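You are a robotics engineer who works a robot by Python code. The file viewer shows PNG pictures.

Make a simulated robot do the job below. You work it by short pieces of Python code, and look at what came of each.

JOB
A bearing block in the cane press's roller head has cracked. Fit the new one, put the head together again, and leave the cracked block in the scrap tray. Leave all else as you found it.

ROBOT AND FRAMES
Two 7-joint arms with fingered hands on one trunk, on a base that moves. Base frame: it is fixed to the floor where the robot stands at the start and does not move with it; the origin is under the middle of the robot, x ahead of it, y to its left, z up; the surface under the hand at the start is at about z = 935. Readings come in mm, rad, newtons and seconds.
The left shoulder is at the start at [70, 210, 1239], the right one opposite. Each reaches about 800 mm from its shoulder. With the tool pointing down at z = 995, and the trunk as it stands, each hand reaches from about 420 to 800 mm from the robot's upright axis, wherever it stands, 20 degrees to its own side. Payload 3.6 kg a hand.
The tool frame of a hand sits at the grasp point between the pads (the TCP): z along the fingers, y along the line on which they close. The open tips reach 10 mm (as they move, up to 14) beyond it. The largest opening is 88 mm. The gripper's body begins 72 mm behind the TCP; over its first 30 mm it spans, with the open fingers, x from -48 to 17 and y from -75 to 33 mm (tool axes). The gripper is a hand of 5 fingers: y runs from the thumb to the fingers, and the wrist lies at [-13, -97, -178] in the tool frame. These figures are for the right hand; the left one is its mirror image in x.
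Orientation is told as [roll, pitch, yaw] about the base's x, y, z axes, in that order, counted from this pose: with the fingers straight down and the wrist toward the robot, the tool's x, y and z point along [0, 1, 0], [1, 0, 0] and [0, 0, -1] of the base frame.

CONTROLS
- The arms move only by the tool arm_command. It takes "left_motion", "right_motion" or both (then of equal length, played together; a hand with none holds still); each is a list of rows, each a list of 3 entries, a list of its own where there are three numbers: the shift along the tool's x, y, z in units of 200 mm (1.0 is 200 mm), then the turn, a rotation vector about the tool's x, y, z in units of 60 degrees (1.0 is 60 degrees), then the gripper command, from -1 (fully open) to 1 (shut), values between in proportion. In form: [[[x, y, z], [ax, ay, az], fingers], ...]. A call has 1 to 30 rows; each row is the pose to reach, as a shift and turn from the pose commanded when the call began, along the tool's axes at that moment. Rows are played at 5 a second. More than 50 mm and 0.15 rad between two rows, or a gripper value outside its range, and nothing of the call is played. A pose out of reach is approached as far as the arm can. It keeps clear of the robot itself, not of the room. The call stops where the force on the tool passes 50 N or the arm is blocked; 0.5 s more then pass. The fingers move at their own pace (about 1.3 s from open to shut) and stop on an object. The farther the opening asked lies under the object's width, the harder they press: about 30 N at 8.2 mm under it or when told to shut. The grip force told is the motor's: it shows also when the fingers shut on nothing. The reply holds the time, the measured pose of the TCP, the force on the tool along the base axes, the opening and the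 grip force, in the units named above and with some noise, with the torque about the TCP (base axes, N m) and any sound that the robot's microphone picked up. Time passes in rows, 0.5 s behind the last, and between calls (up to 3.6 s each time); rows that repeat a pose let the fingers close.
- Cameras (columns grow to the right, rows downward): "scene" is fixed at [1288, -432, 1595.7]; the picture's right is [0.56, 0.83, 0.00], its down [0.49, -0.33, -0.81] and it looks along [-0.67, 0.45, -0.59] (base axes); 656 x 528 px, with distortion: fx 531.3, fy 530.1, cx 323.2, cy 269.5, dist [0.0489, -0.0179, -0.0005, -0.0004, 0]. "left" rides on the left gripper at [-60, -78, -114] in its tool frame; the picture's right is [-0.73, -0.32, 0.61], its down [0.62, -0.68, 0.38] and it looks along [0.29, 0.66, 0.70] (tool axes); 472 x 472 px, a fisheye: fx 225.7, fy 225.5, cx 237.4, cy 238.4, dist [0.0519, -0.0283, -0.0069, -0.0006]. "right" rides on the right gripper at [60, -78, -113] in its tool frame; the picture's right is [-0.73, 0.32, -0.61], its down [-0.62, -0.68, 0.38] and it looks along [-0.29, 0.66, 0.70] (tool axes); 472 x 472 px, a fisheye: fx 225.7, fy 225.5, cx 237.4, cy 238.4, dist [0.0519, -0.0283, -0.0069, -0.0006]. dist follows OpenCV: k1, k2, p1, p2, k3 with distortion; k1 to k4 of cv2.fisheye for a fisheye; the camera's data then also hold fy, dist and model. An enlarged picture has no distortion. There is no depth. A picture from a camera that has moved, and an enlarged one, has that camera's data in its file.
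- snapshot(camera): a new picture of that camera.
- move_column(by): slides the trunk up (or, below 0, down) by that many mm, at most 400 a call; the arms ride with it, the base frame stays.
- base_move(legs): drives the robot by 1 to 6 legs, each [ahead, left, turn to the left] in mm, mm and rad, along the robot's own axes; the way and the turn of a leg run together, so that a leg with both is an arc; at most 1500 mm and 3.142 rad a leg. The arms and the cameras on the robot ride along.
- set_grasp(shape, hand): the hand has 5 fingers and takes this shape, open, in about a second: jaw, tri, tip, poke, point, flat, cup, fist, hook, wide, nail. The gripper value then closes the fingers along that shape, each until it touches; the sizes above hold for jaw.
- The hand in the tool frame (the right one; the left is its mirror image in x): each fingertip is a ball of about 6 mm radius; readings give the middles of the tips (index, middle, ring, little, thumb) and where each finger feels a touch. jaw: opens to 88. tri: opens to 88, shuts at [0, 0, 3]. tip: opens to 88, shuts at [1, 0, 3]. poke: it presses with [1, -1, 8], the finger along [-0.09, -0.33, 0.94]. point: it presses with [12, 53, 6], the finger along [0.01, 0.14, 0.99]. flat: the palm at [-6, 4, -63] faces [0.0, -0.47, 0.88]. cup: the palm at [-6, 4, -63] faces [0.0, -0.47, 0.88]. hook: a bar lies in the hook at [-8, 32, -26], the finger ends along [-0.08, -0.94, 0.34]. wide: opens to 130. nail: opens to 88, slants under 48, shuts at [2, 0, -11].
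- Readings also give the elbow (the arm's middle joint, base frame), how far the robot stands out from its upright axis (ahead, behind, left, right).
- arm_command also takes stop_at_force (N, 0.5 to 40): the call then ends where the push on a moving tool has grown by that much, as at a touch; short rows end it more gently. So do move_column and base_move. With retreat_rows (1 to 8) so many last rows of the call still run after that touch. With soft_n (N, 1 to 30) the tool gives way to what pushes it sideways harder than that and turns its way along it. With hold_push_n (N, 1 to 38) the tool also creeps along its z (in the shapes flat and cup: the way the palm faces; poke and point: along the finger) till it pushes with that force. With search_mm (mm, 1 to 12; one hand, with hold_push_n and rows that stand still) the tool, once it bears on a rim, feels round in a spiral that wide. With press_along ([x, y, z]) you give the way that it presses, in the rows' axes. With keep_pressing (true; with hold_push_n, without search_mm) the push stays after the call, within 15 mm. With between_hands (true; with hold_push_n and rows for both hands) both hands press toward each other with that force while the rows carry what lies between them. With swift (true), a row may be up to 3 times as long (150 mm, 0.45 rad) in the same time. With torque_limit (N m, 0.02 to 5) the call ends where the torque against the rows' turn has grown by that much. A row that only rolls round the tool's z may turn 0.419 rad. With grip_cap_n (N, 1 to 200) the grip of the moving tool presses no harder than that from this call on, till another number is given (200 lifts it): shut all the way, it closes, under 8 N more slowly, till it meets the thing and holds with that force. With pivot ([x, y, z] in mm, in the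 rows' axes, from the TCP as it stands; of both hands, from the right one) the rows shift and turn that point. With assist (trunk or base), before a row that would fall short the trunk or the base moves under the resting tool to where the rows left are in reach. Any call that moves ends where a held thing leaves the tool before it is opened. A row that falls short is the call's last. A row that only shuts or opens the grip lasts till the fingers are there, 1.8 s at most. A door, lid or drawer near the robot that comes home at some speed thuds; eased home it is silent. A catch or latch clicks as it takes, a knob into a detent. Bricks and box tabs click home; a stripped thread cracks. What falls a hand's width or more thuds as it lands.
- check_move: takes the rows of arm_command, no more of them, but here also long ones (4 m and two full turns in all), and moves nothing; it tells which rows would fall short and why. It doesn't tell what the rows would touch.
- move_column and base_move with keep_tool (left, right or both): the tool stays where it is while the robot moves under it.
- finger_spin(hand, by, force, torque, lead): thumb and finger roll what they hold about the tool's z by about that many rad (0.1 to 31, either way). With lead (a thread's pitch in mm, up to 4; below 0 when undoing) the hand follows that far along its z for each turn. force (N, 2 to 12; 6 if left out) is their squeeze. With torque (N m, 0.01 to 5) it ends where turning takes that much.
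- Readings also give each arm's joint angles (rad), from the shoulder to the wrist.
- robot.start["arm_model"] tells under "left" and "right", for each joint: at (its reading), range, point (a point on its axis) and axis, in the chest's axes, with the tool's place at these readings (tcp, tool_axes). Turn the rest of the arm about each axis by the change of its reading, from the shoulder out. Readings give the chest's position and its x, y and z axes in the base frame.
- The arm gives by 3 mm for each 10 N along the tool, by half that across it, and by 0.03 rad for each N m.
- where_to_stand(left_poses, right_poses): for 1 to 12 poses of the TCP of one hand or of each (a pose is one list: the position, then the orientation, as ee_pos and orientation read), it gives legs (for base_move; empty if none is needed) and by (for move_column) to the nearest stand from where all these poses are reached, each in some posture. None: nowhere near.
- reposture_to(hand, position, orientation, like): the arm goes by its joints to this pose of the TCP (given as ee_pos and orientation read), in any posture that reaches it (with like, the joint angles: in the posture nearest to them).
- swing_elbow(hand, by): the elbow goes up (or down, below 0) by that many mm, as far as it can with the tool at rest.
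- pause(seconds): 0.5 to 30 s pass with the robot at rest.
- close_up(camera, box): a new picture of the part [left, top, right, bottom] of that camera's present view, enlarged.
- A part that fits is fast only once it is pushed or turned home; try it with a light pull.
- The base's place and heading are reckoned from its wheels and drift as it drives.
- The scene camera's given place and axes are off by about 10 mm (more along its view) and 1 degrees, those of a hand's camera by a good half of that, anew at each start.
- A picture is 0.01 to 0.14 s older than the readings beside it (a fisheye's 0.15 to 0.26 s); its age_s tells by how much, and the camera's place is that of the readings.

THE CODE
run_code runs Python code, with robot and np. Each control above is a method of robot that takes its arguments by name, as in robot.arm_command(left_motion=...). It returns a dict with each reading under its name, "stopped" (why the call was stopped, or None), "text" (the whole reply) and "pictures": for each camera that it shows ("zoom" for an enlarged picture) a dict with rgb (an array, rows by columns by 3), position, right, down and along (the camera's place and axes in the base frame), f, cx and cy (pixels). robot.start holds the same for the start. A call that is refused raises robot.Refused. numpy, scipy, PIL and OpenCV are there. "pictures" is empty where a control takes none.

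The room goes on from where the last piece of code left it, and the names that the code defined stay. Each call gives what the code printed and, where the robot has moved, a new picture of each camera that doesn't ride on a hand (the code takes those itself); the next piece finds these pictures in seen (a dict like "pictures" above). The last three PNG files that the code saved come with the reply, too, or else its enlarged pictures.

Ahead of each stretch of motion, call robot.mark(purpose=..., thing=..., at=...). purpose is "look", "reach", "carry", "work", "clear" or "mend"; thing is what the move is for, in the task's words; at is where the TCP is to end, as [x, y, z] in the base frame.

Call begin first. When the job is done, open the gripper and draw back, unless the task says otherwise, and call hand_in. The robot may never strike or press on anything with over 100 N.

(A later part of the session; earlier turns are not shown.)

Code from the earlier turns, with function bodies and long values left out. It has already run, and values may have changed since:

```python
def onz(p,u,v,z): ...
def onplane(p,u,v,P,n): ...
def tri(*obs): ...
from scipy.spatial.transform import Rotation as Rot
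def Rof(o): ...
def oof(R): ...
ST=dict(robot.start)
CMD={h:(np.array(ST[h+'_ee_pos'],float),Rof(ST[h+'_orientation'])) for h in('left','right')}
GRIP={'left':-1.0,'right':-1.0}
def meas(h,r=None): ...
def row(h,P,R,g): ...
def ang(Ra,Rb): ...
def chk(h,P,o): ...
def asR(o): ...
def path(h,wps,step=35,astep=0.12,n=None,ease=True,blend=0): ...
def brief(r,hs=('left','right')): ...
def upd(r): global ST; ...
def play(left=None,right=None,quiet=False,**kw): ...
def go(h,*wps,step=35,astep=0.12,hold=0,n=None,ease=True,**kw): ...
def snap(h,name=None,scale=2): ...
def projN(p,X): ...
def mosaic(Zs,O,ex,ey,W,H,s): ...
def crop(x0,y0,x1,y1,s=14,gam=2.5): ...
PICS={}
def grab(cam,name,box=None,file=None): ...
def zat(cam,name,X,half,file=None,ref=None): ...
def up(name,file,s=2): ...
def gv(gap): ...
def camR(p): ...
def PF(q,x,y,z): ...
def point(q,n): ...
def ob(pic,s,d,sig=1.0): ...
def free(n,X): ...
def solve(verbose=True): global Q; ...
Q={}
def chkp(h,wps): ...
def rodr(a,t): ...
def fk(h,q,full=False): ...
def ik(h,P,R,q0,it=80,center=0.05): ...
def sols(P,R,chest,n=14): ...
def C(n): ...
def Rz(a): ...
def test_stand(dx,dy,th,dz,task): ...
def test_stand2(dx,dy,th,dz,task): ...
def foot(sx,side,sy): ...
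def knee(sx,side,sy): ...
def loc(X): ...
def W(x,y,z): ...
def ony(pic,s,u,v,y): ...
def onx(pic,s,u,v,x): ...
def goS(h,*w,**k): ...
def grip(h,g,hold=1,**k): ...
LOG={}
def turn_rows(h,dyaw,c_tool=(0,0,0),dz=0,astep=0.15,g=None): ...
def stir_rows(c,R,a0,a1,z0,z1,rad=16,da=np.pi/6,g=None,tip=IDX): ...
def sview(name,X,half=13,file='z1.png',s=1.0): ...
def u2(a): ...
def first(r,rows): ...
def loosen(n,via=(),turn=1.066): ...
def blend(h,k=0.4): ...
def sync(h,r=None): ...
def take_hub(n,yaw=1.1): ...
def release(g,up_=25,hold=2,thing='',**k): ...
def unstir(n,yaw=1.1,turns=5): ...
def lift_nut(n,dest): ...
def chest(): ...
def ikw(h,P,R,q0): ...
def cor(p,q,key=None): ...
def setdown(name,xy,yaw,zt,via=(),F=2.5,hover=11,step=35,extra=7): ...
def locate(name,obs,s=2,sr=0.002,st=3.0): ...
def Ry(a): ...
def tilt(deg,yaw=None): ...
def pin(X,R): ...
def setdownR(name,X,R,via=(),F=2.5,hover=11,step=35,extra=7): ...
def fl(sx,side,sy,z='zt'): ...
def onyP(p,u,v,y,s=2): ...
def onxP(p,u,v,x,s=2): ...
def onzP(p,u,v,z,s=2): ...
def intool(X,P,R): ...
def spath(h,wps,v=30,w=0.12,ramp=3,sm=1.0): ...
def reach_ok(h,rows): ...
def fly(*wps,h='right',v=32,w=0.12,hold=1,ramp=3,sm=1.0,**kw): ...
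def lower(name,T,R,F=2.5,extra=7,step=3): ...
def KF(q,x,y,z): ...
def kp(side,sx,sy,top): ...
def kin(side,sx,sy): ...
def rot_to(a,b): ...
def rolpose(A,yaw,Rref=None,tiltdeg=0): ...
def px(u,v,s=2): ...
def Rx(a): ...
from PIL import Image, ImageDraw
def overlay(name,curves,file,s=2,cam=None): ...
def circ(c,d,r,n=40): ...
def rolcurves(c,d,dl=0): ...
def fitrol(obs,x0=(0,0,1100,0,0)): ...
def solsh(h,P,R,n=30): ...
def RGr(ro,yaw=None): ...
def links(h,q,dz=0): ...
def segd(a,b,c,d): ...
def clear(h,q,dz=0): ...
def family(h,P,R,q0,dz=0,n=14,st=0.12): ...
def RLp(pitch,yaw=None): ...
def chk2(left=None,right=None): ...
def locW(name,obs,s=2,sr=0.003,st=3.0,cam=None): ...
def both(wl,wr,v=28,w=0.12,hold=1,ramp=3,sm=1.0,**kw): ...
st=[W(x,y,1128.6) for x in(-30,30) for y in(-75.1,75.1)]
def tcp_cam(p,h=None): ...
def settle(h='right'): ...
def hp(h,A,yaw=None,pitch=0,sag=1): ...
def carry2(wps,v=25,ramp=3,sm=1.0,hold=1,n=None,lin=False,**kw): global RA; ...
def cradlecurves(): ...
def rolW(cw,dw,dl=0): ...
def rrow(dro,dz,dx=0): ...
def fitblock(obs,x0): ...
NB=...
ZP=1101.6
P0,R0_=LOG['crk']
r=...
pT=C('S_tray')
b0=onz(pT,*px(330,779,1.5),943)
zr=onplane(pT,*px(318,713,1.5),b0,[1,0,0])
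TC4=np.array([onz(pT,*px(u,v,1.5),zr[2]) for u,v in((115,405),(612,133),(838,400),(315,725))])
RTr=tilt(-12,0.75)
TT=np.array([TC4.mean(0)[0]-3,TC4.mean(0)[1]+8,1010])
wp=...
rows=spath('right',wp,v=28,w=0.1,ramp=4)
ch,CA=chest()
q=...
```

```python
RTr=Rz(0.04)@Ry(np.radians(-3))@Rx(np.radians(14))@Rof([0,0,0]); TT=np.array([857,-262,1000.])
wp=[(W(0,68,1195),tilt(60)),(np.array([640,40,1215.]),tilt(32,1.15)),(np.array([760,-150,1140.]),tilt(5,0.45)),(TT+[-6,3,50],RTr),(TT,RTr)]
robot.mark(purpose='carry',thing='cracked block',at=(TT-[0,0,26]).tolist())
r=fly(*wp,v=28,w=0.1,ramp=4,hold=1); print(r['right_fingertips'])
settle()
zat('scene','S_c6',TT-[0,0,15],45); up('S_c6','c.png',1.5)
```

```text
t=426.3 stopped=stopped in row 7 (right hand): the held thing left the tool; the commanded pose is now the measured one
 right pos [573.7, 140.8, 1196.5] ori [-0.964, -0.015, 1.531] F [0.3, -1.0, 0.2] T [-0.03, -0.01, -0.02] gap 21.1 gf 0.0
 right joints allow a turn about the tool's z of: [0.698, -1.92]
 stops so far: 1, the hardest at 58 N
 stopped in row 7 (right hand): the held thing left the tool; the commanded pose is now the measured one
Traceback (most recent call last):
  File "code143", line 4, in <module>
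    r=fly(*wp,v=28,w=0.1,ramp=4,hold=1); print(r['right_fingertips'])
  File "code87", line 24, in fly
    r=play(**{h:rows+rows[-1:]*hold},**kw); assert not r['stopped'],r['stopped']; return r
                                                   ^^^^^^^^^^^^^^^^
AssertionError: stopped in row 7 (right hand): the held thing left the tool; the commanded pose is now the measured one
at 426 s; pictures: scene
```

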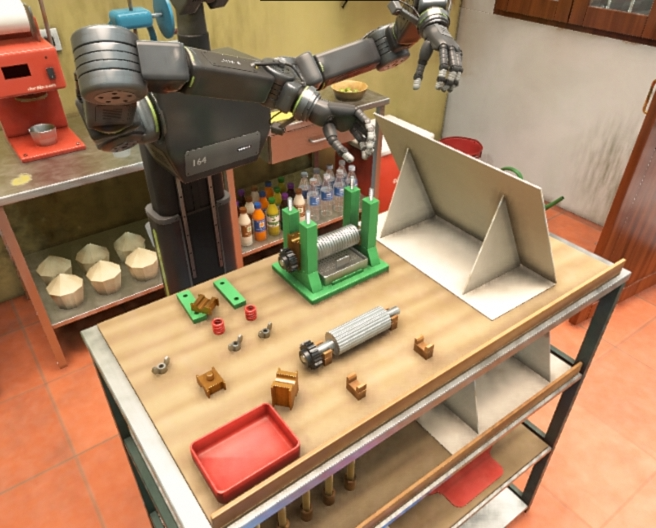

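```python
print(ST['text'])
r=upd(robot.pause(seconds=1.0)); print([l for l in r['text'].split('\n') if 'sound' in l or 'heard' in l])
zat('scene','S_d1',W(0,60,1020),90); up('S_d1','c.png',1.5)
grab('right','R88_f'); up('R88_f','a.png',2)
grab('left','L14_f'); zat('left','L14_j',W(0,75,1020),80); up('L14_j','b.png',2)
```

```text
t: 426.3
left_ee_pos: [536.4, 338.9, 1280.8]
left_orientation: [-0.394, -0.249, -0.091]
left_force: [0.1, 0.6, 0.2]
left_ft_torque: [0.02, 0.02, 0.01]
left_finger_gap: 62.1
left_gripper_force: 0.1
left_shape: jaw
left_fingertips: [[-4.8, 35.5, 2.6], [9.1, 35.7, 3.4], [23.1, 36.5, -0.3], [34.7, 35.2, -9.9], [0.1, -36.9, 2.9]]
left_joint angles: [2.313, 1.443, -1.67, 1.963, 1.89, -1.143, 0.511]
left_elbow: [185.7, 526.8, 1252.4]
right_ee_pos: [573.7, 140.8, 1196.5]
right_orientation: [-0.964, -0.015, 1.531]
right_force: [0.3, -1.0, 0.2]
right_ft_torque: [-0.03, -0.01, -0.02]
right_finger_gap: 21.1
right_gripper_force: 0.0
right_shape: jaw
right_fingertips: [[4.8, 16.8, 4.6], [-9.2, 16.5, 3.7], [-23.0, 16.9, 0.8], [-35.4, 18.8, -10.1], [0.7, -17.8, 3.2]]
right_joint angles: [2.21, 0.3, -1.812, 2.11, 0.874, -0.965, 0.487]
right_elbow: [452.4, -236.5, 1383.4]
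right joints allow a turn about the tool's z of: [0.698, -1.92]
trunk travel left (down, up): [-746.0, 194.0]
robot x, y, heading: [109.2, 6.9, 0.097]
stands out: [513.0, 267.0, 578.0, 336.0]
chest position: [113.7, 8.4, 1210.2]
chest axes: [[0.9953, 0.0964, -0.0021], [-0.0964, 0.9953, -0.0022], [0.0019, 0.0024, 1.0]]
stops so far: 1, the hardest at 58 N
stopped in row 7 (right hand): the held thing left the tool; the commanded pose is now the measured one
[]
at 428 s; pictures: scene, c.png, a.png, b.png
```

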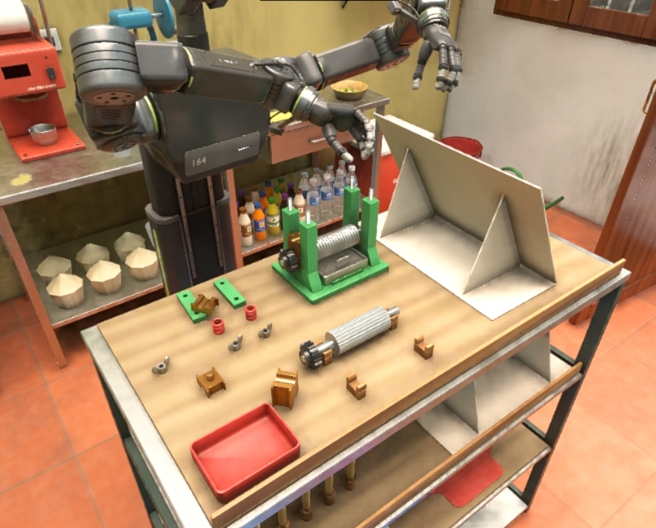

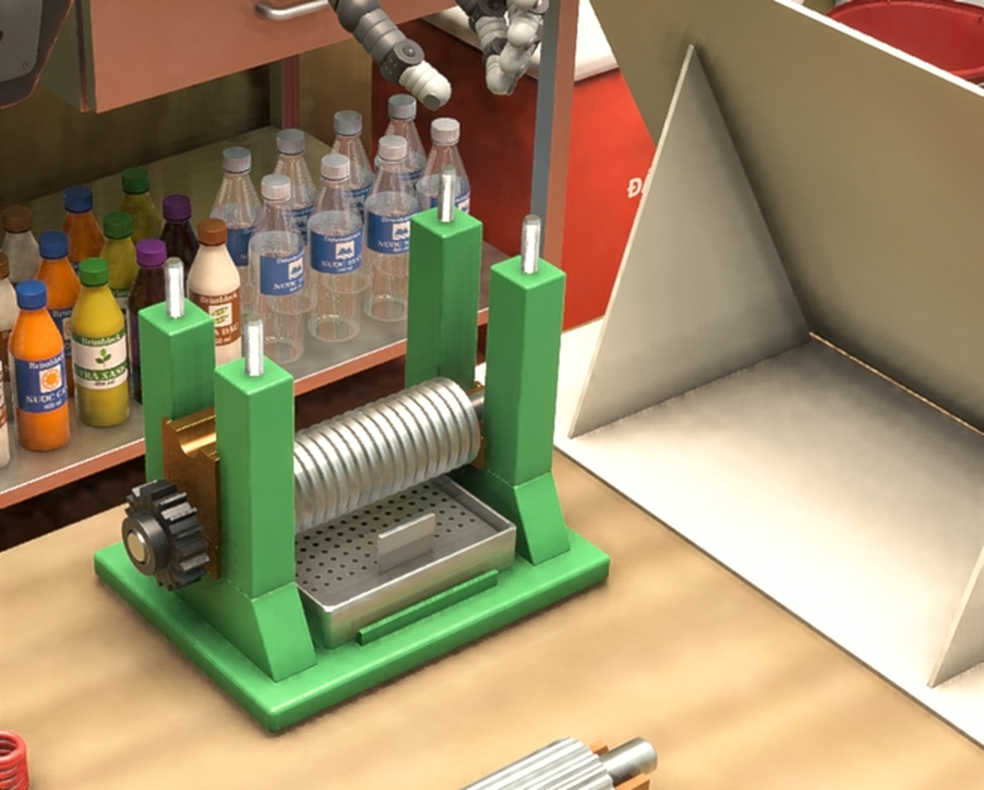

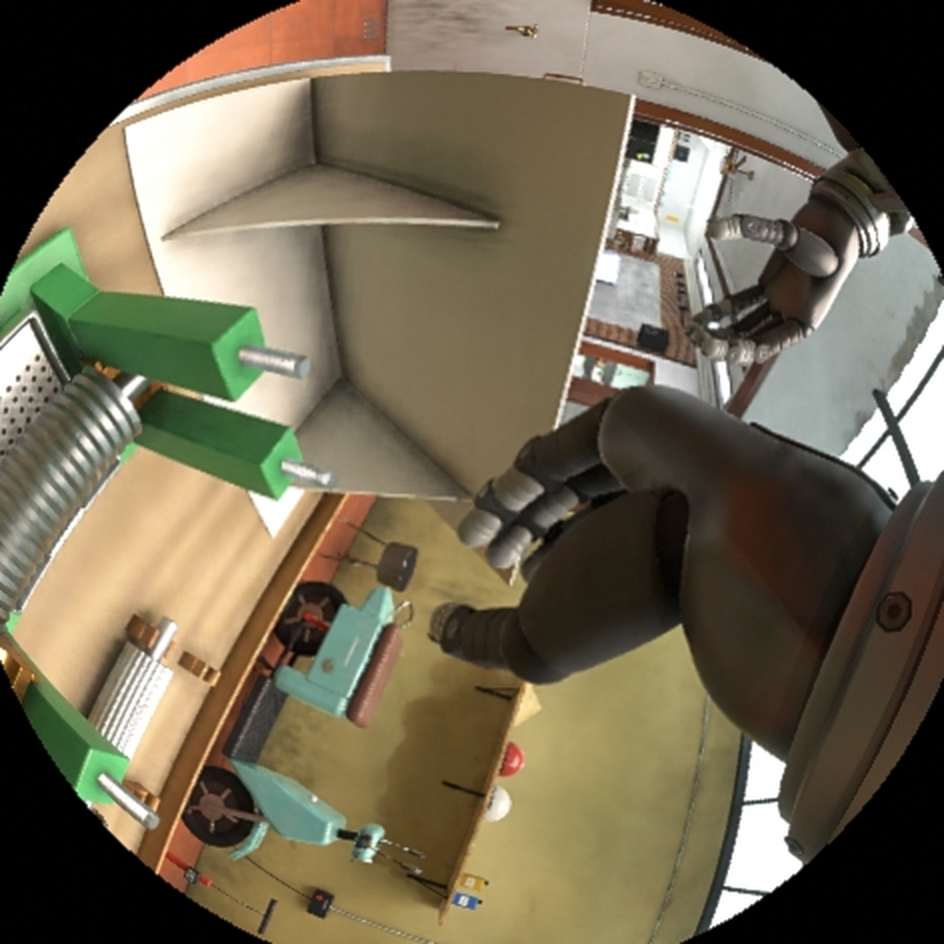

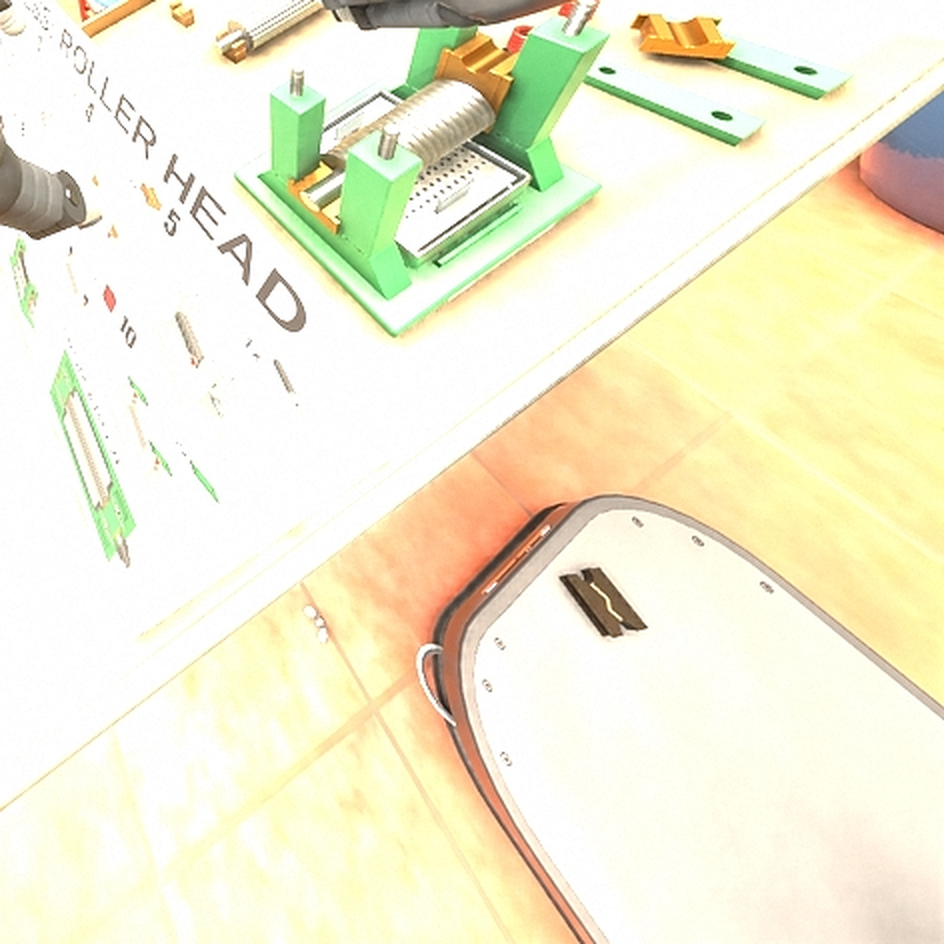

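```python
pL=cor(PICS['L14_j'],Q)
for z in (150,200,250,300,350): print(z,onz(pL,*px(603,602),z).round())
print('nut',onz(pL,*px(315,622),5).round())
Xb=onz(pL,*px(603,602),280)
zat('left','L14_b',Xb,12); up('L14_b','a.png',2)
zat('left','L14_n',onz(pL,*px(315,622),5),8); up('L14_n','b.png',2)
up('L14_f','c.png',2)
```

```text
150 [268. -43. 150.]
200 [275. -28. 200.]
250 [281. -12. 250.]
300 [288.   3. 300.]
350 [295.  19. 350.]
nut [372. 318.   5.]
at 428 s; pictures: a.png, b.png, c.png
```

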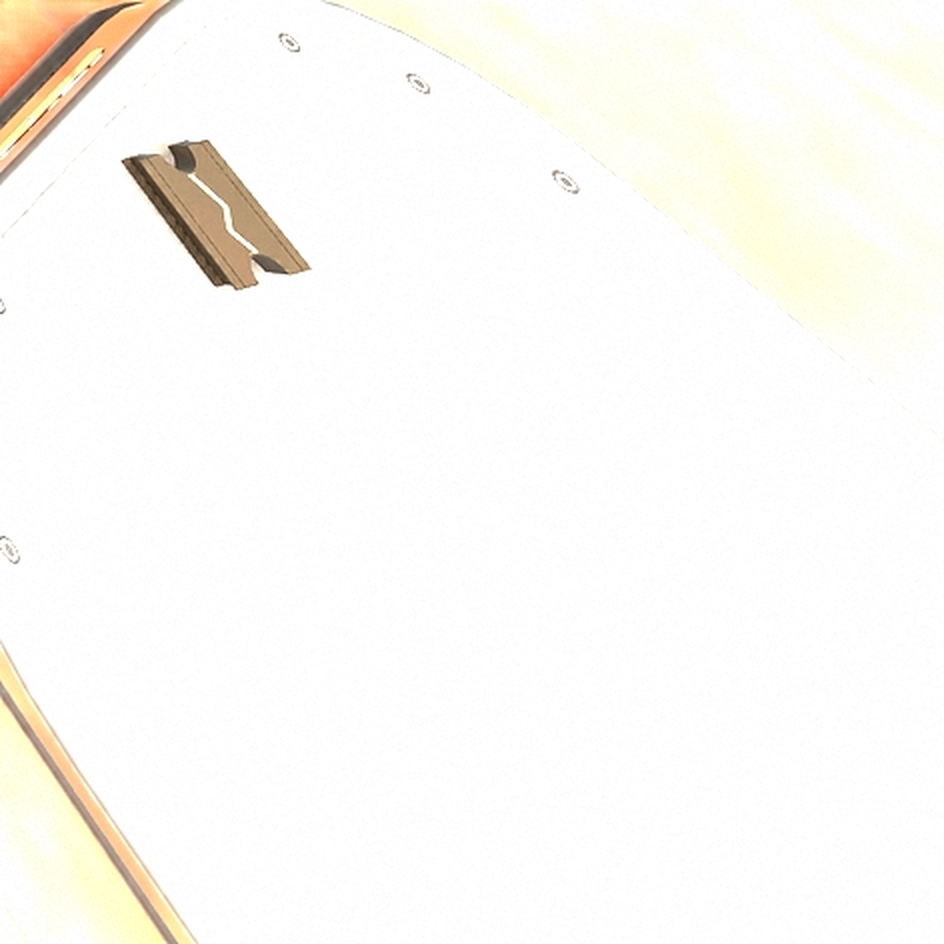

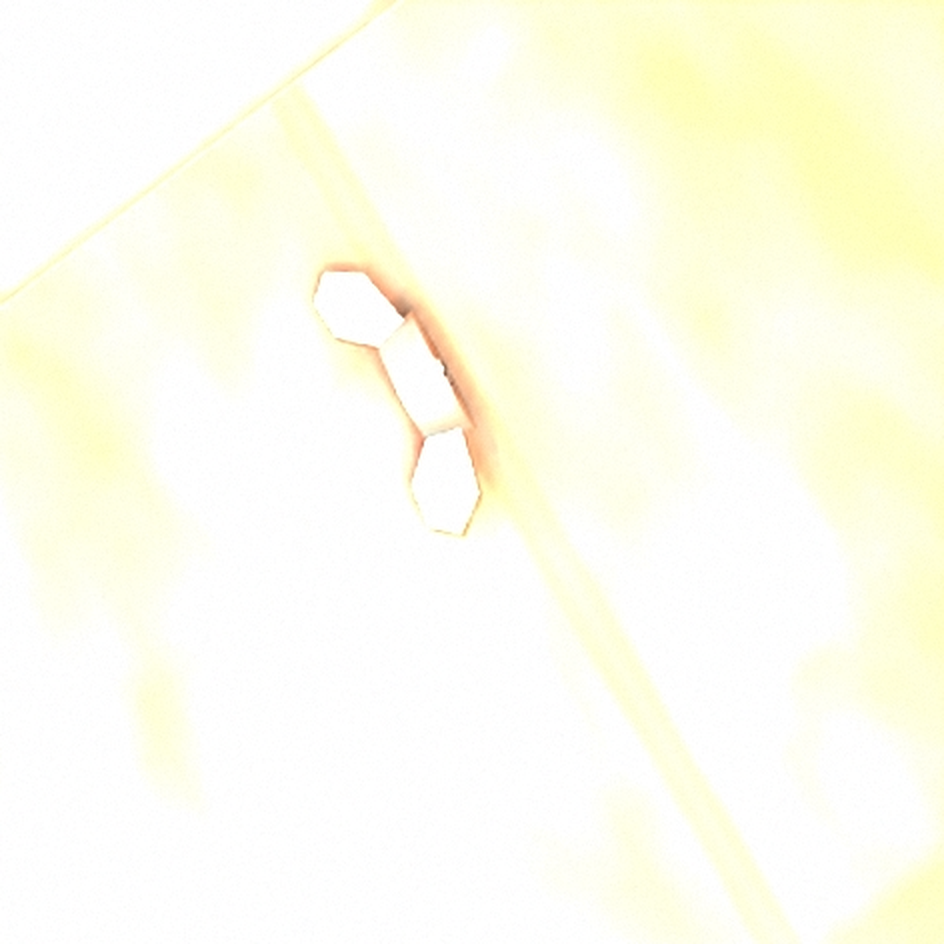

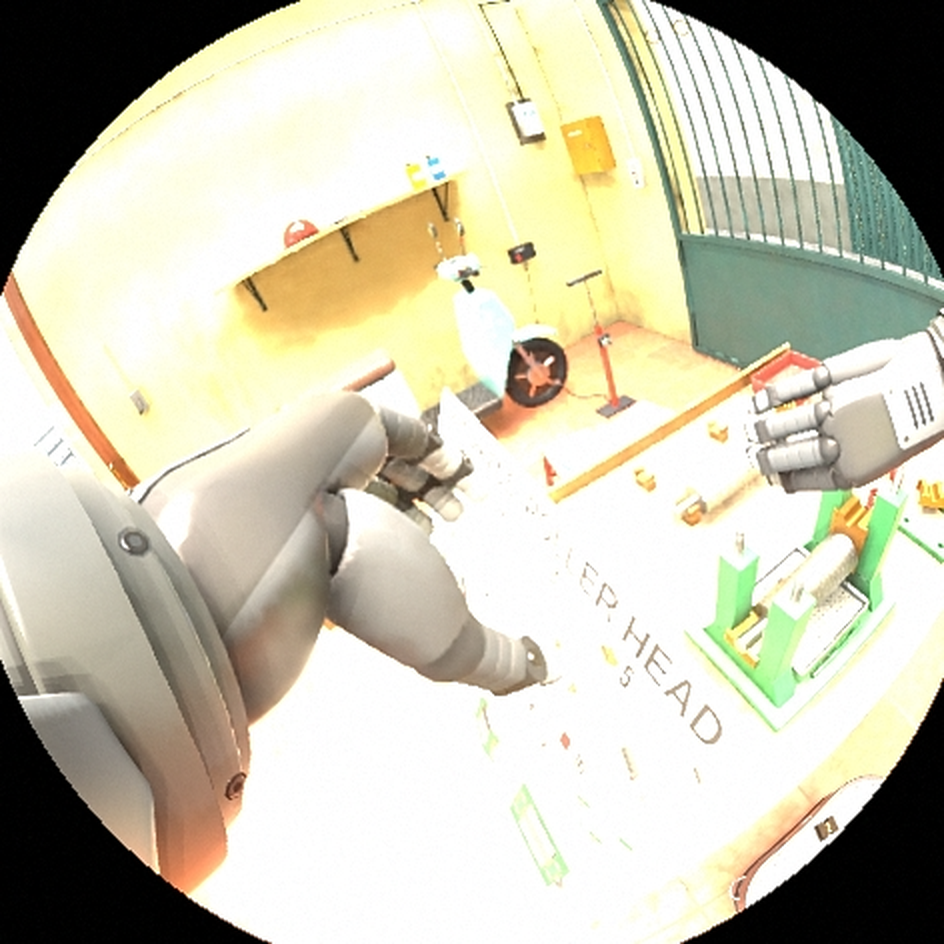

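```python
pb=cor(PICS['L14_b'],Q); cs=[(133,157),(209,140),(311,269),(234,289)]
for z in (200,250,300,350):
    X=np.array([onz(pb,*px(u,v),z) for u,v in cs]); print(z,X.mean(0).round(),np.linalg.norm(X-np.roll(X,1,0),axis=1).round(1),np.arctan2(*(X[2]-X[1])[1::-1]).round(2),np.arctan2(*(X[1]-X[0])[1::-1]).round(2))
pL=cor(PICS['L14_j'],Q)
edge=[(945,712),(830,615),(700,522),(640,497),(600,497),(572,512),(470,620),(453,665),(470,730),(520,830),(580,940)]
for z in (220,260): print(z,[tuple(onz(pL,*px(u,v),z)[:2].round().astype(int)) for u,v in edge])
print(robot.start['text'][:1500])
```

```text
200 [275. -31. 200.] [49.7 46.5 48.5 45. ] 2.96 -1.78
250 [281. -15. 250.] [47.6 44.6 46.4 43.1] 2.96 -1.78
300 [288.   1. 300.] [45.5 42.6 44.4 41.2] 2.96 -1.78
350 [294.  16. 350.] [43.5 40.7 42.4 39.4] 2.96 -1.78
220 [(np.int64(132), np.int64(-223)), (np.int64(197), np.int64(-220)), (np.int64(283), np.int64(-198)), (np.int64(320), np.int64(-166)), (np.int64(336), np.int64(-123)), (np.int64(339), np.int64(-77)), (np.int64(318), np.int64(136)), (np.int64(300), np.int64(190)), (np.int64(262), np.int64(217)), (np.int64(205), np.int64(231)), (np.int64(151), np.int64(240))]
260 [(np.int64(142), np.int64(-203)), (np.int64(205), np.int64(-201)), (np.int64(288), np.int64(-180)), (np.int64(323), np.int64(-148)), (np.int64(339), np.int64(-108)), (np.int64(342), np.int64(-63)), (np.int64(322), np.int64(143)), (np.int64(305), np.int64(195)), (np.int64(268), np.int64(222)), (np.int64(213), np.int64(235)), (np.int64(161), np.int64(243))]
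t: 0.0
left_ee_pos: [479.4, 270.2, 1297.8]
left_orientation: [0.0, 0.0, 0.002]
left_force: [1.0, -0.1, -0.1]
left_ft_torque: [-0.01, 0.0, 0.0]
left_finger_gap: 87.7
left_gripper_force: 0.0
left_shape: jaw
left_fingertips: [[-5.3, 49.4, 2.1], [9.3, 49.3, 3.5], [23.3, 50.6, -0.1], [35.7, 48.1, -16.0], [-0.3, -50.2, 0.1]]
left_joint angles: [-0.201, 2.25, 0.625, 1.897, 1.902, -1.133, 0.721]
left_elbow: [134.6, 439.2, 1434.0]
right_ee_pos: [573.8, -133.5, 1347.1]
right_orientation: [-0.001, 0.003, -0.001]
right_force: [0.5, 0.2, 0.3]
right_ft_torque: [0.02, 0.0, 0.02]
right_finger_gap: 87.8
right_gripper_force: 0.1
right_shape: jaw
right_fingertips: [[4.7, 48.8, 2.1], [-9.0, 49.8, 2.6], [-22.6, 50.2, 0.1], [-36.2, 47.3, -15.5], [0.0, -50.8, 1.3]]
right_joint angles: [2.339, 0.524, -1.817, 1.375, -1.429, 1.412, -2.314]
right_elbow: [275.7, -336.9, 1430.4]
trunk travel left (down, up): [-775.0, 165.0]
robot x, y, heading: [-2.5, -3.6, 0.002]
stands out: [638.0, 267.0, 518.0, 412.0]
chest position: [2.2, 0.4, 1238.8]
chest axes: [[1.0, 0.0, -0.0025], [0.0, 1.0, -0.0005], [0.0025, 0.0005, 1.0]]
at 428 s; pictures: none, as the robot has not moved
```

```python
zat('scene','S_d2',W(0,-10,1090),50)
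A=np.hstack([PICS['S_g13']['rgb'][300:],PICS['S_d2']['rgb'][300:]]); Image.fromarray(A).resize((1640,int(A.shape[0]*1.25))).save('a.png')
zat('scene','S_d3',np.array([600,270,1100.]),130)
d=np.abs(PICS['S_d3']['rgb'].astype(int)-PICS['S_brd']['rgb'].astype(int)).max(2); Image.fromarray(np.clip(d*3,0,255).astype('uint8')).resize((984,792)).save('b.png')
zat('left','L14_p',W(0,80,1030),28); up('L14_p','c.png',2)
print({k:(v if not isinstance(v,dict) else list(v)) for k,v in LOG.items() if k in('capR','capL','tbL','tbR')})
```

```text
{'capR': ['meas', 'cmd', 'touch'], 'capL': ['meas', 'cmd', 'touch'], 'tbR': ['meas', 'cmd', 'touch'], 'tbL': ['meas', 'cmd', 'touch']}
at 428 s; pictures: a.png, b.png, c.png
```

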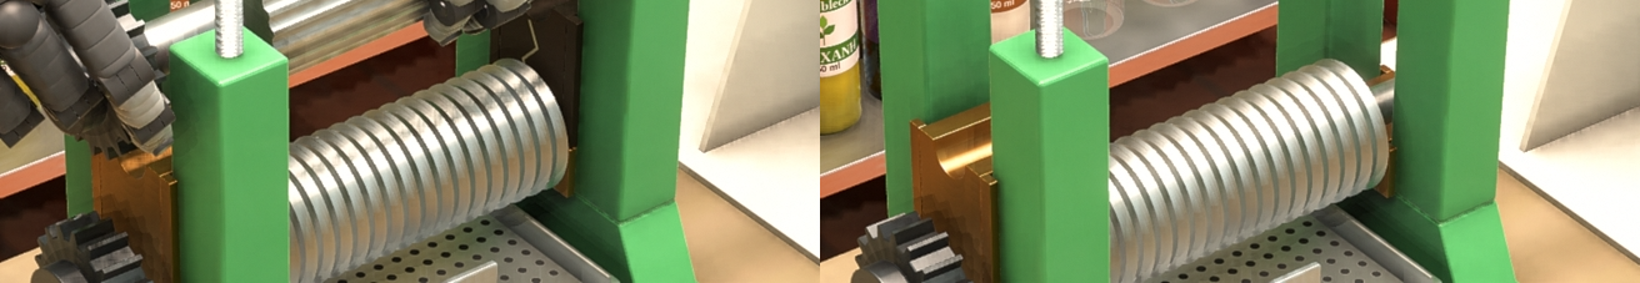

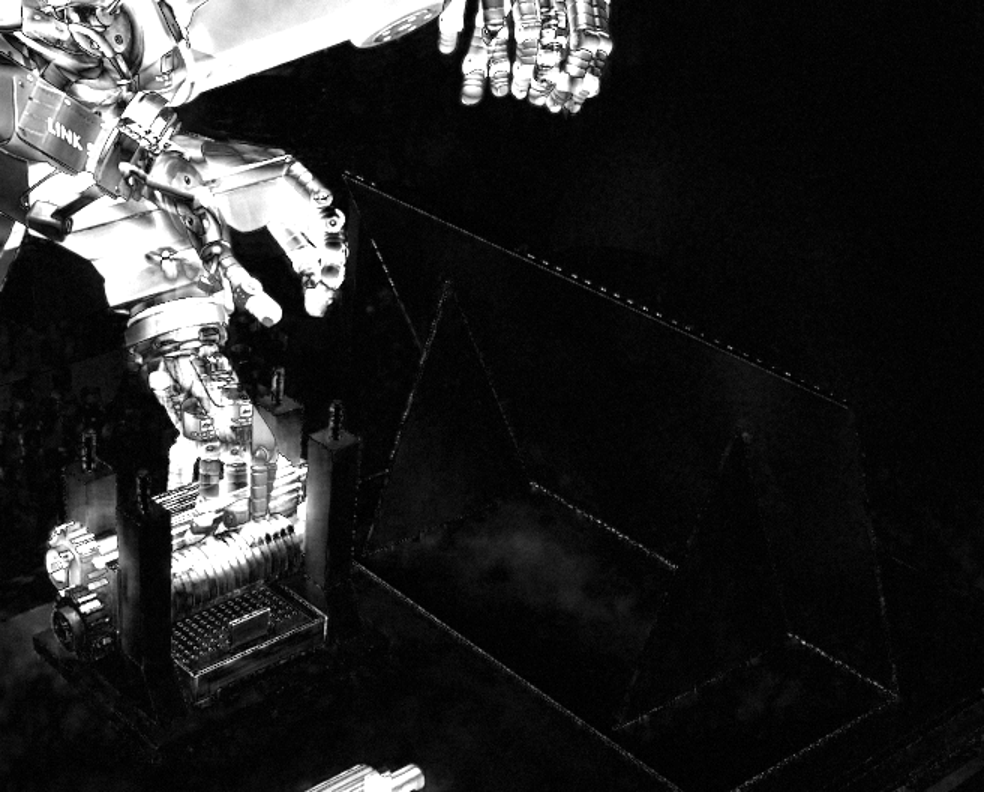

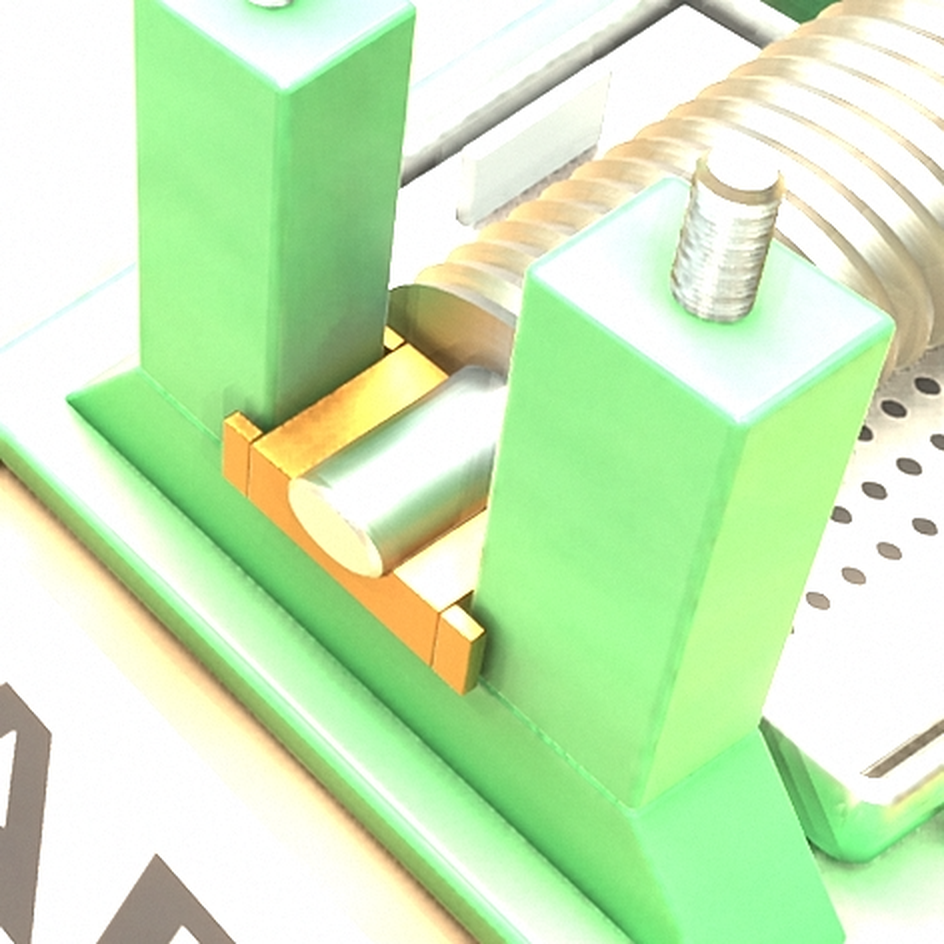

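```python
print(LOG['capR']['touch'])
NBc=np.array([NB[0],NB[1],NB[3]]); FN=Rz(NB[2]-np.pi/2)   # block frame: x along the flanges, y along the groove
RN=tilt(22,NB[2]); TN=NBc+FN@[-5,0,-14.5]
robot.mark(purpose='reach',thing='new block',at=TN.tolist())
r=upd(robot.set_grasp(shape='tri',hand='right')); GRIP['right']=-1; sync('right'); settle()
r=fly((np.array([680,0,1185.]),tilt(30,1.15),gv(80)),(TN+[-25,25,95],RN,gv(60)),(TN+[0,0,32],RN,gv(54)),v=34,w=0.13,hold=1)
print(settle(),meas('right')[0],CMD['right'][0],r['right_fingertips'])
def blockcurves(c,F,h=45.7):
    o=[]; P=lambda x,y,z: c+F@[x,y,z]
    out=[(-20.8,-15.8),(20.8,-15.8),(20.8,-13.2),(15.85,-13.2),(15.85,13.2),(20.8,13.2),(20.8,15.8),(-20.8,15.8),(-20.8,13.2),(-15.85,13.2),(-15.85,-13.2),(-20.8,-13.2),(-20.8,-15.8)]
    for z in(0,-h): o.append([P(x,y,z) for x,y in out])
    for x in(-20.8,20.8):
        for y in(-15.8,15.8): o.append([P(x,y,0),P(x,y,-h)])
    return o
zat('right','R89_n',NBc-[0,0,20],62); overlay('R89_n',blockcurves(NBc,FN),'a.png',2,cam=cor(PICS['R89_n'],Q))
zat('scene','S_n2',NBc+[0,0,5],36); overlay('S_n2',blockcurves(NBc,FN),'c.png',1.5)
```

```text
[[7.1, 12.2, 2.8], [-8.4, 12.0, 3.0], None, None, [-0.1, -14.1, 1.2]]
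t=433.3 stopped=None
 right pos [804.0, -160.0, 1006.3] ori [-0.383, 0.003, 0.747] F [0.4, 0.0, 0.1] T [-0.02, -0.01, 0.0] gap 56.2 gf 0.0
 right joints allow a turn about the tool's z of: [1.92, -1.047]
 stops so far: 1, the hardest at 58 N
[ 802.59 -161.04 1006.47] [ 804.  -160.  1006.3] [ 802.97 -160.56 1006.23] [[6.8, 33.1, 3.3], [-7.3, 33.6, 3.2], [-20.4, -6.1, -47.4], [-29.5, -6.9, -51.5], [-0.1, -33.9, 3.5]]
at 433 s; pictures: scene, a.png, c.png
```

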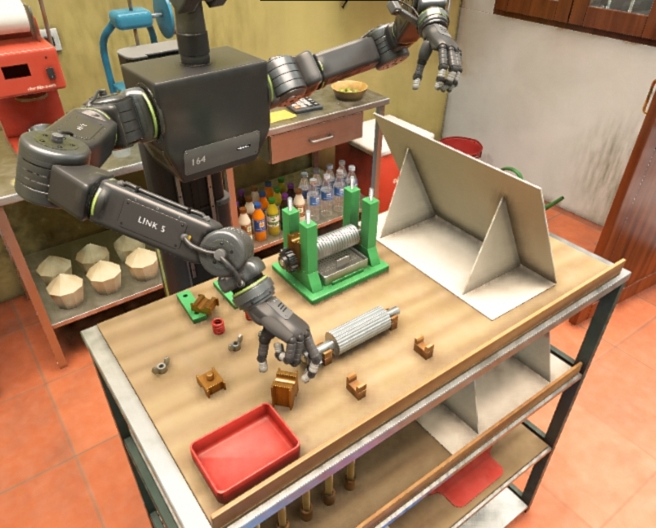

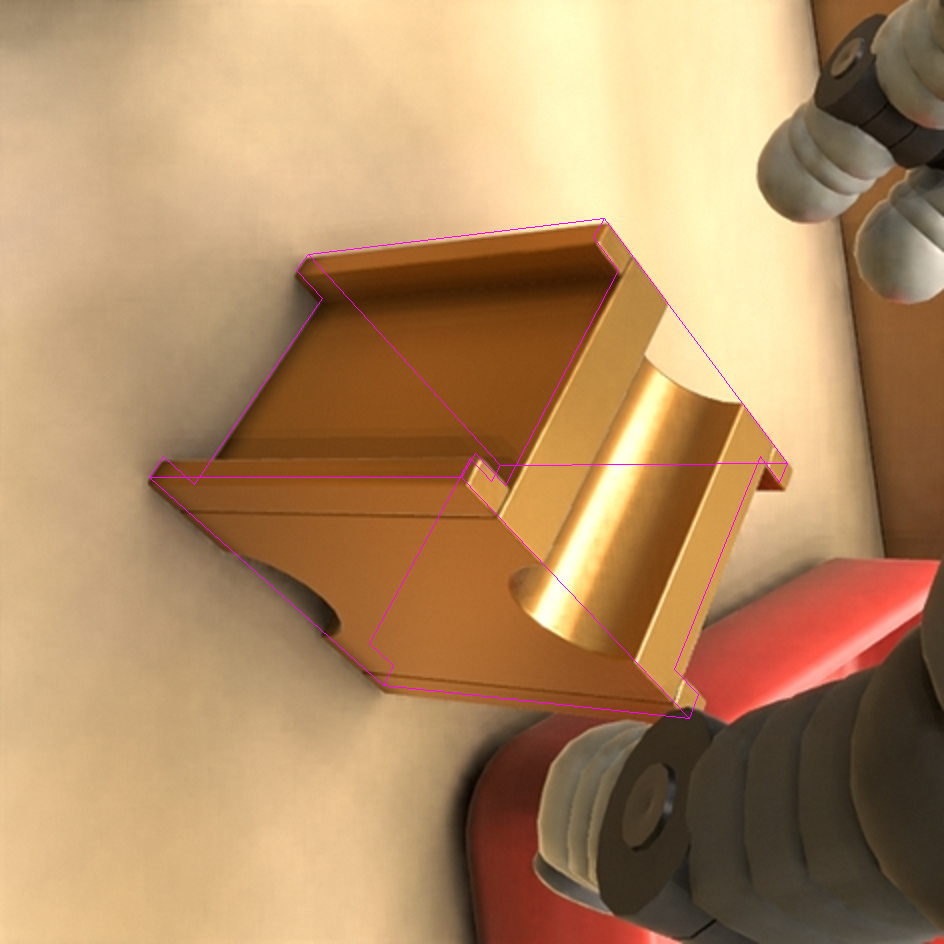

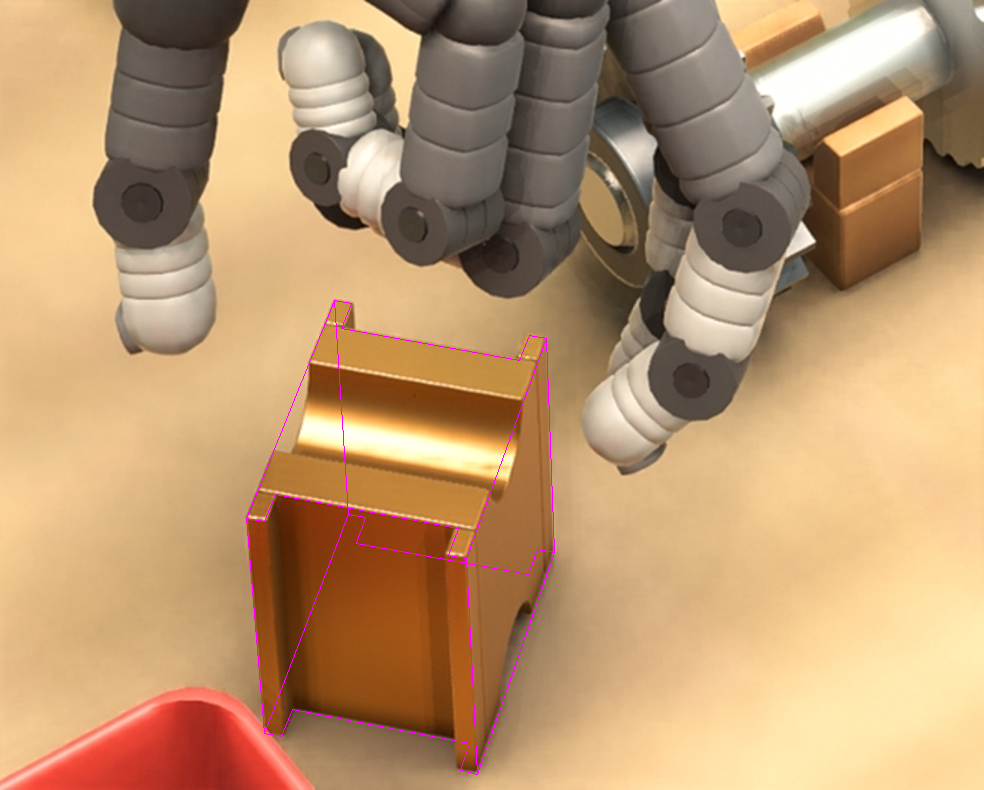

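```python
r=go('right',(TN+[0.3,-0.3,0],RN,gv(46)),step=9,ease=False,stop_at_force=5,quiet=True); assert not r['stopped']
r=grip('right',1,hold=3,grip_cap_n=20); print(r['right_fingertips'])
zat('right','R90_n',NBc-[0,0,20],75); overlay('R90_n',blockcurves(NBc,FN),'a.png',2,cam=cor(PICS['R90_n'],Q))
zat('scene','S_n3',NBc-[0,0,10],30); overlay('S_n3',blockcurves(NBc,FN),'c.png',1.5)
Pc,Rc=tcp_cam(PICS['R90_n']); print(Pc,FN.T@(Pc-NBc))
```

```text
t=437.1 stopped=None
 right pos [804.3, -164.0, 975.1] ori [-0.383, 0.003, 0.745] F [0.3, -0.4, -0.7] T [-0.01, -0.01, -0.01] gap 24.1 gf 19.9
 left_mean force: [-0.07, 0.03, -0.04]
 right_mean force: [0.34, 0.2, 0.12]
 right_touch: [[7.5, 15.6, 2.0], [-6.5, 15.3, 2.8], None, None, [1.1, -16.0, 1.8]]
 right joints allow a turn about the tool's z of: [1.92, 0.0]
 stops so far: 1, the hardest at 58 N
[[6.7, 18.9, 2.7], [-6.7, 19.2, 2.8], [-20.8, -5.6, -52.0], [-29.6, -5.7, -57.1], [0.6, -19.7, 2.2]]
[ 804.59 -162.27  975.2 ] [ -2.32   0.15 -13.22]
at 437 s; pictures: scene, a.png, c.png
```

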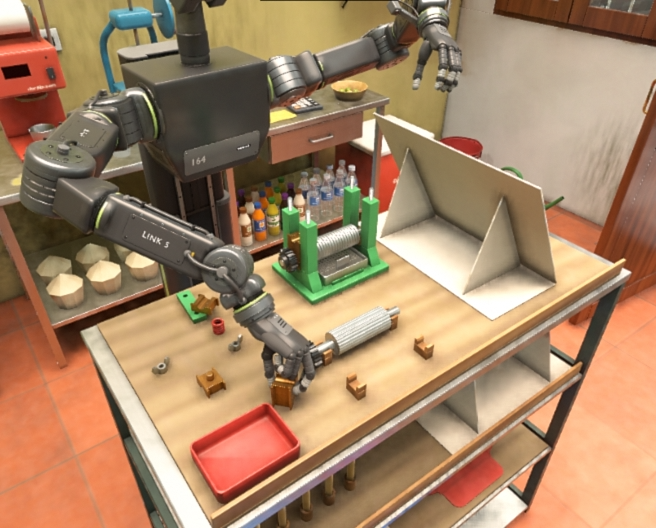

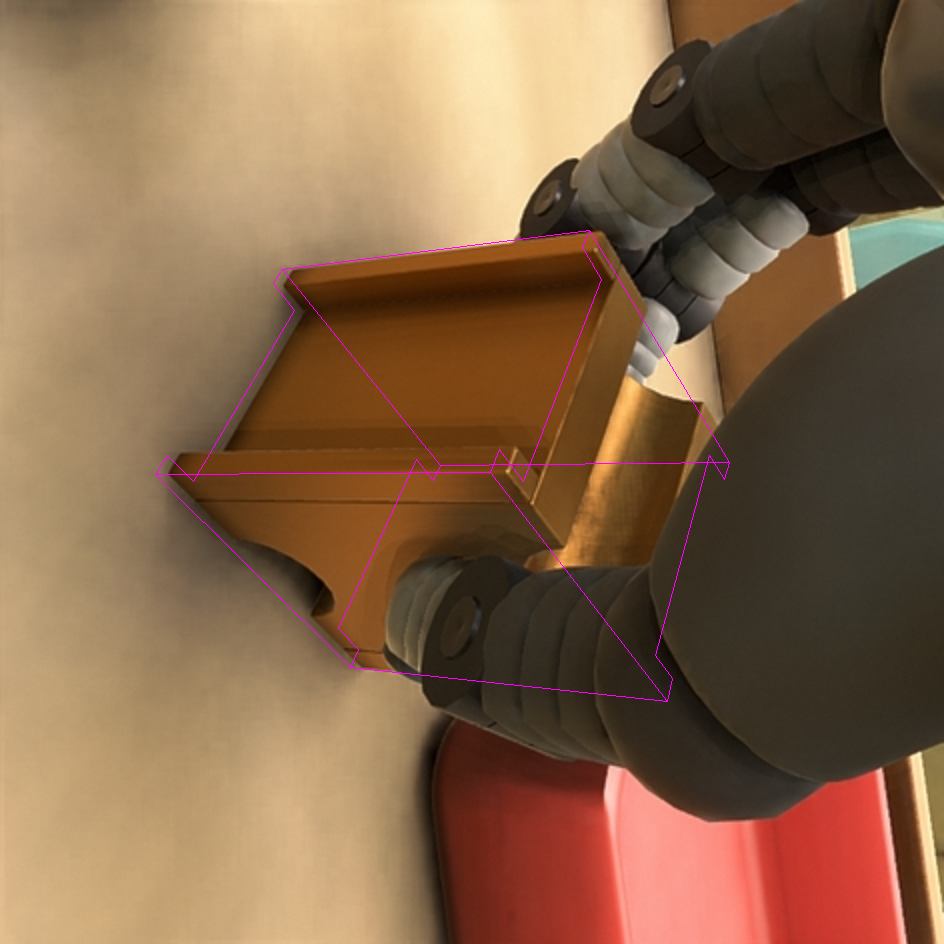

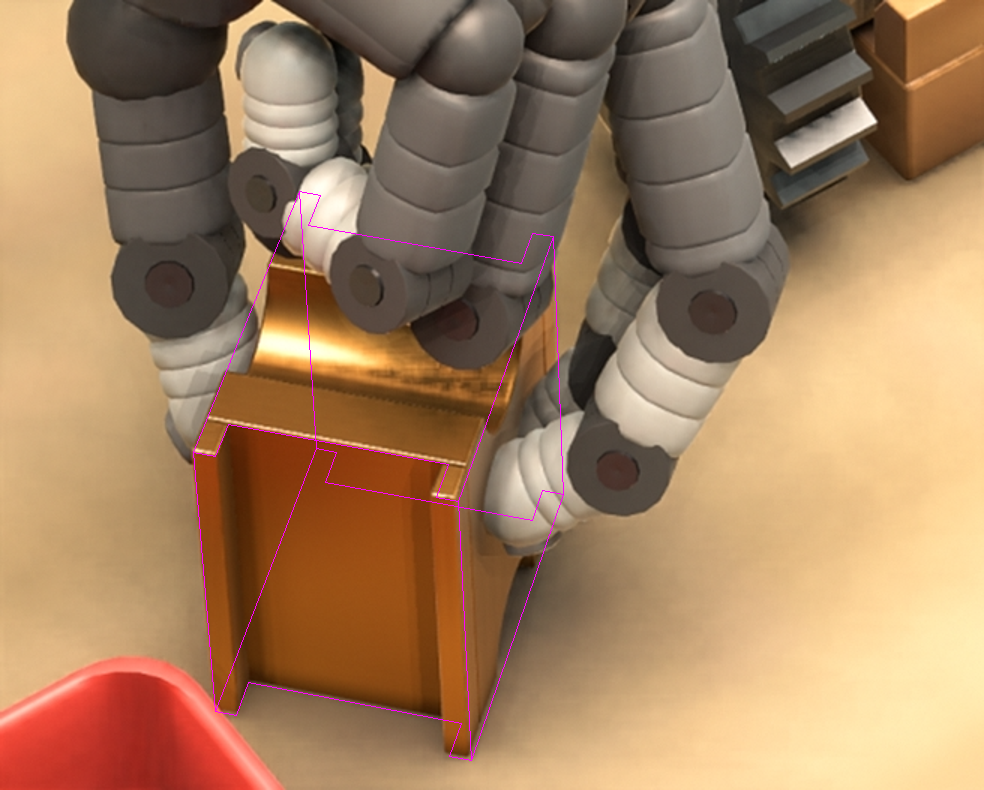

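```python
settle(); P0,R0_=CMD['right']
BH=dict(c=Rc.T@(NBc+FN@[0.3,0.3,0.8]-Pc),F=Rc.T@FN); print(BH['c'])
FP=Rz(Q['yaw'])
def bpose(c,F=None):
    R=(FP if F is None else F)@BH['F'].T; return np.array(c,float)-R@BH['c'],R
hov=bpose(W(0,75.6,ZP+45.7+7))
robot.mark(purpose='carry',thing='new block',at=bpose(W(0,75.6,1085))[0].tolist())
Rm=Rot.from_matrix([R0_,hov[1]]).mean([0.45,0.55]).as_matrix()
r=fly((P0+[0,0,45],R0_),(P0+[-30,35,140],Rot.from_matrix([R0_,hov[1]]).mean([0.85,0.15]).as_matrix()),(np.array([660,30,1195.]),Rm),(hov[0]+[4,-12,42],hov[1]),hov,v=27,w=0.11,ramp=3,hold=2)
print(r['right_fingertips']); settle()
zat('right','R91_n',W(0,72,1120),72); pc=cor(PICS['R91_n'],Q); Pc2,Rc2=tcp_cam(PICS['R91_n'])
POSTS=[circ(X,[0,0,1],4) for X in st]+[[W(sx*16.6,sy*63.8,ZP),W(sx*42,sy*63.8,ZP),W(sx*42,sy*86.4,ZP),W(sx*16.6,sy*86.4,ZP),W(sx*16.6,sy*63.8,ZP)] for sx in(-1,1) for sy in(-1,1)]
overlay('R91_n',blockcurves(Pc2+Rc2@BH['c'],Rc2@BH['F'])+POSTS,'a.png',2,cam=pc); up('R91_n','b.png',2)
zat('scene','S_n4',W(0,75,1120),24); overlay('S_n4',blockcurves(W(0,75.6,ZP+52.7),FP)+POSTS,'c.png',1.5)
print(loc(Pc2+Rc2@BH['c']),Rot.from_matrix(FP.T@Rc2@BH['F']).as_rotvec(degrees=True))
```

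```text
[ -7.7    0.13 -12.  ]
t=442.4 stopped=None
 right pos [557.9, 167.8, 1138.9] ori [-0.388, 0.009, 1.602] F [-0.1, 0.0, -3.4] T [0.02, -0.04, -0.02] gap 23.7 gf 20.3
 left_mean force: [-0.08, -0.1, 0.52]
 right_mean force: [0.01, 0.2, -3.88]
 right_touch: [[7.6, 16.4, 3.1], [-7.8, 15.6, 3.1], None, None, [1.3, -16.4, 1.9]]
 right joints allow a turn about the tool's z of: [1.745, -1.396]
 stops so far: 1, the hardest at 58 N
[[7.6, 18.4, 3.6], [-8.6, 20.6, 3.3], [-22.0, -3.8, -54.4], [-31.4, -4.5, -58.2], [0.6, -19.7, 2.2]]
[  -1.7   76.4 1152.6] [-0.38 -0.26 -0.22]
at 442 s; pictures: scene, a.png, b.png, c.png
```

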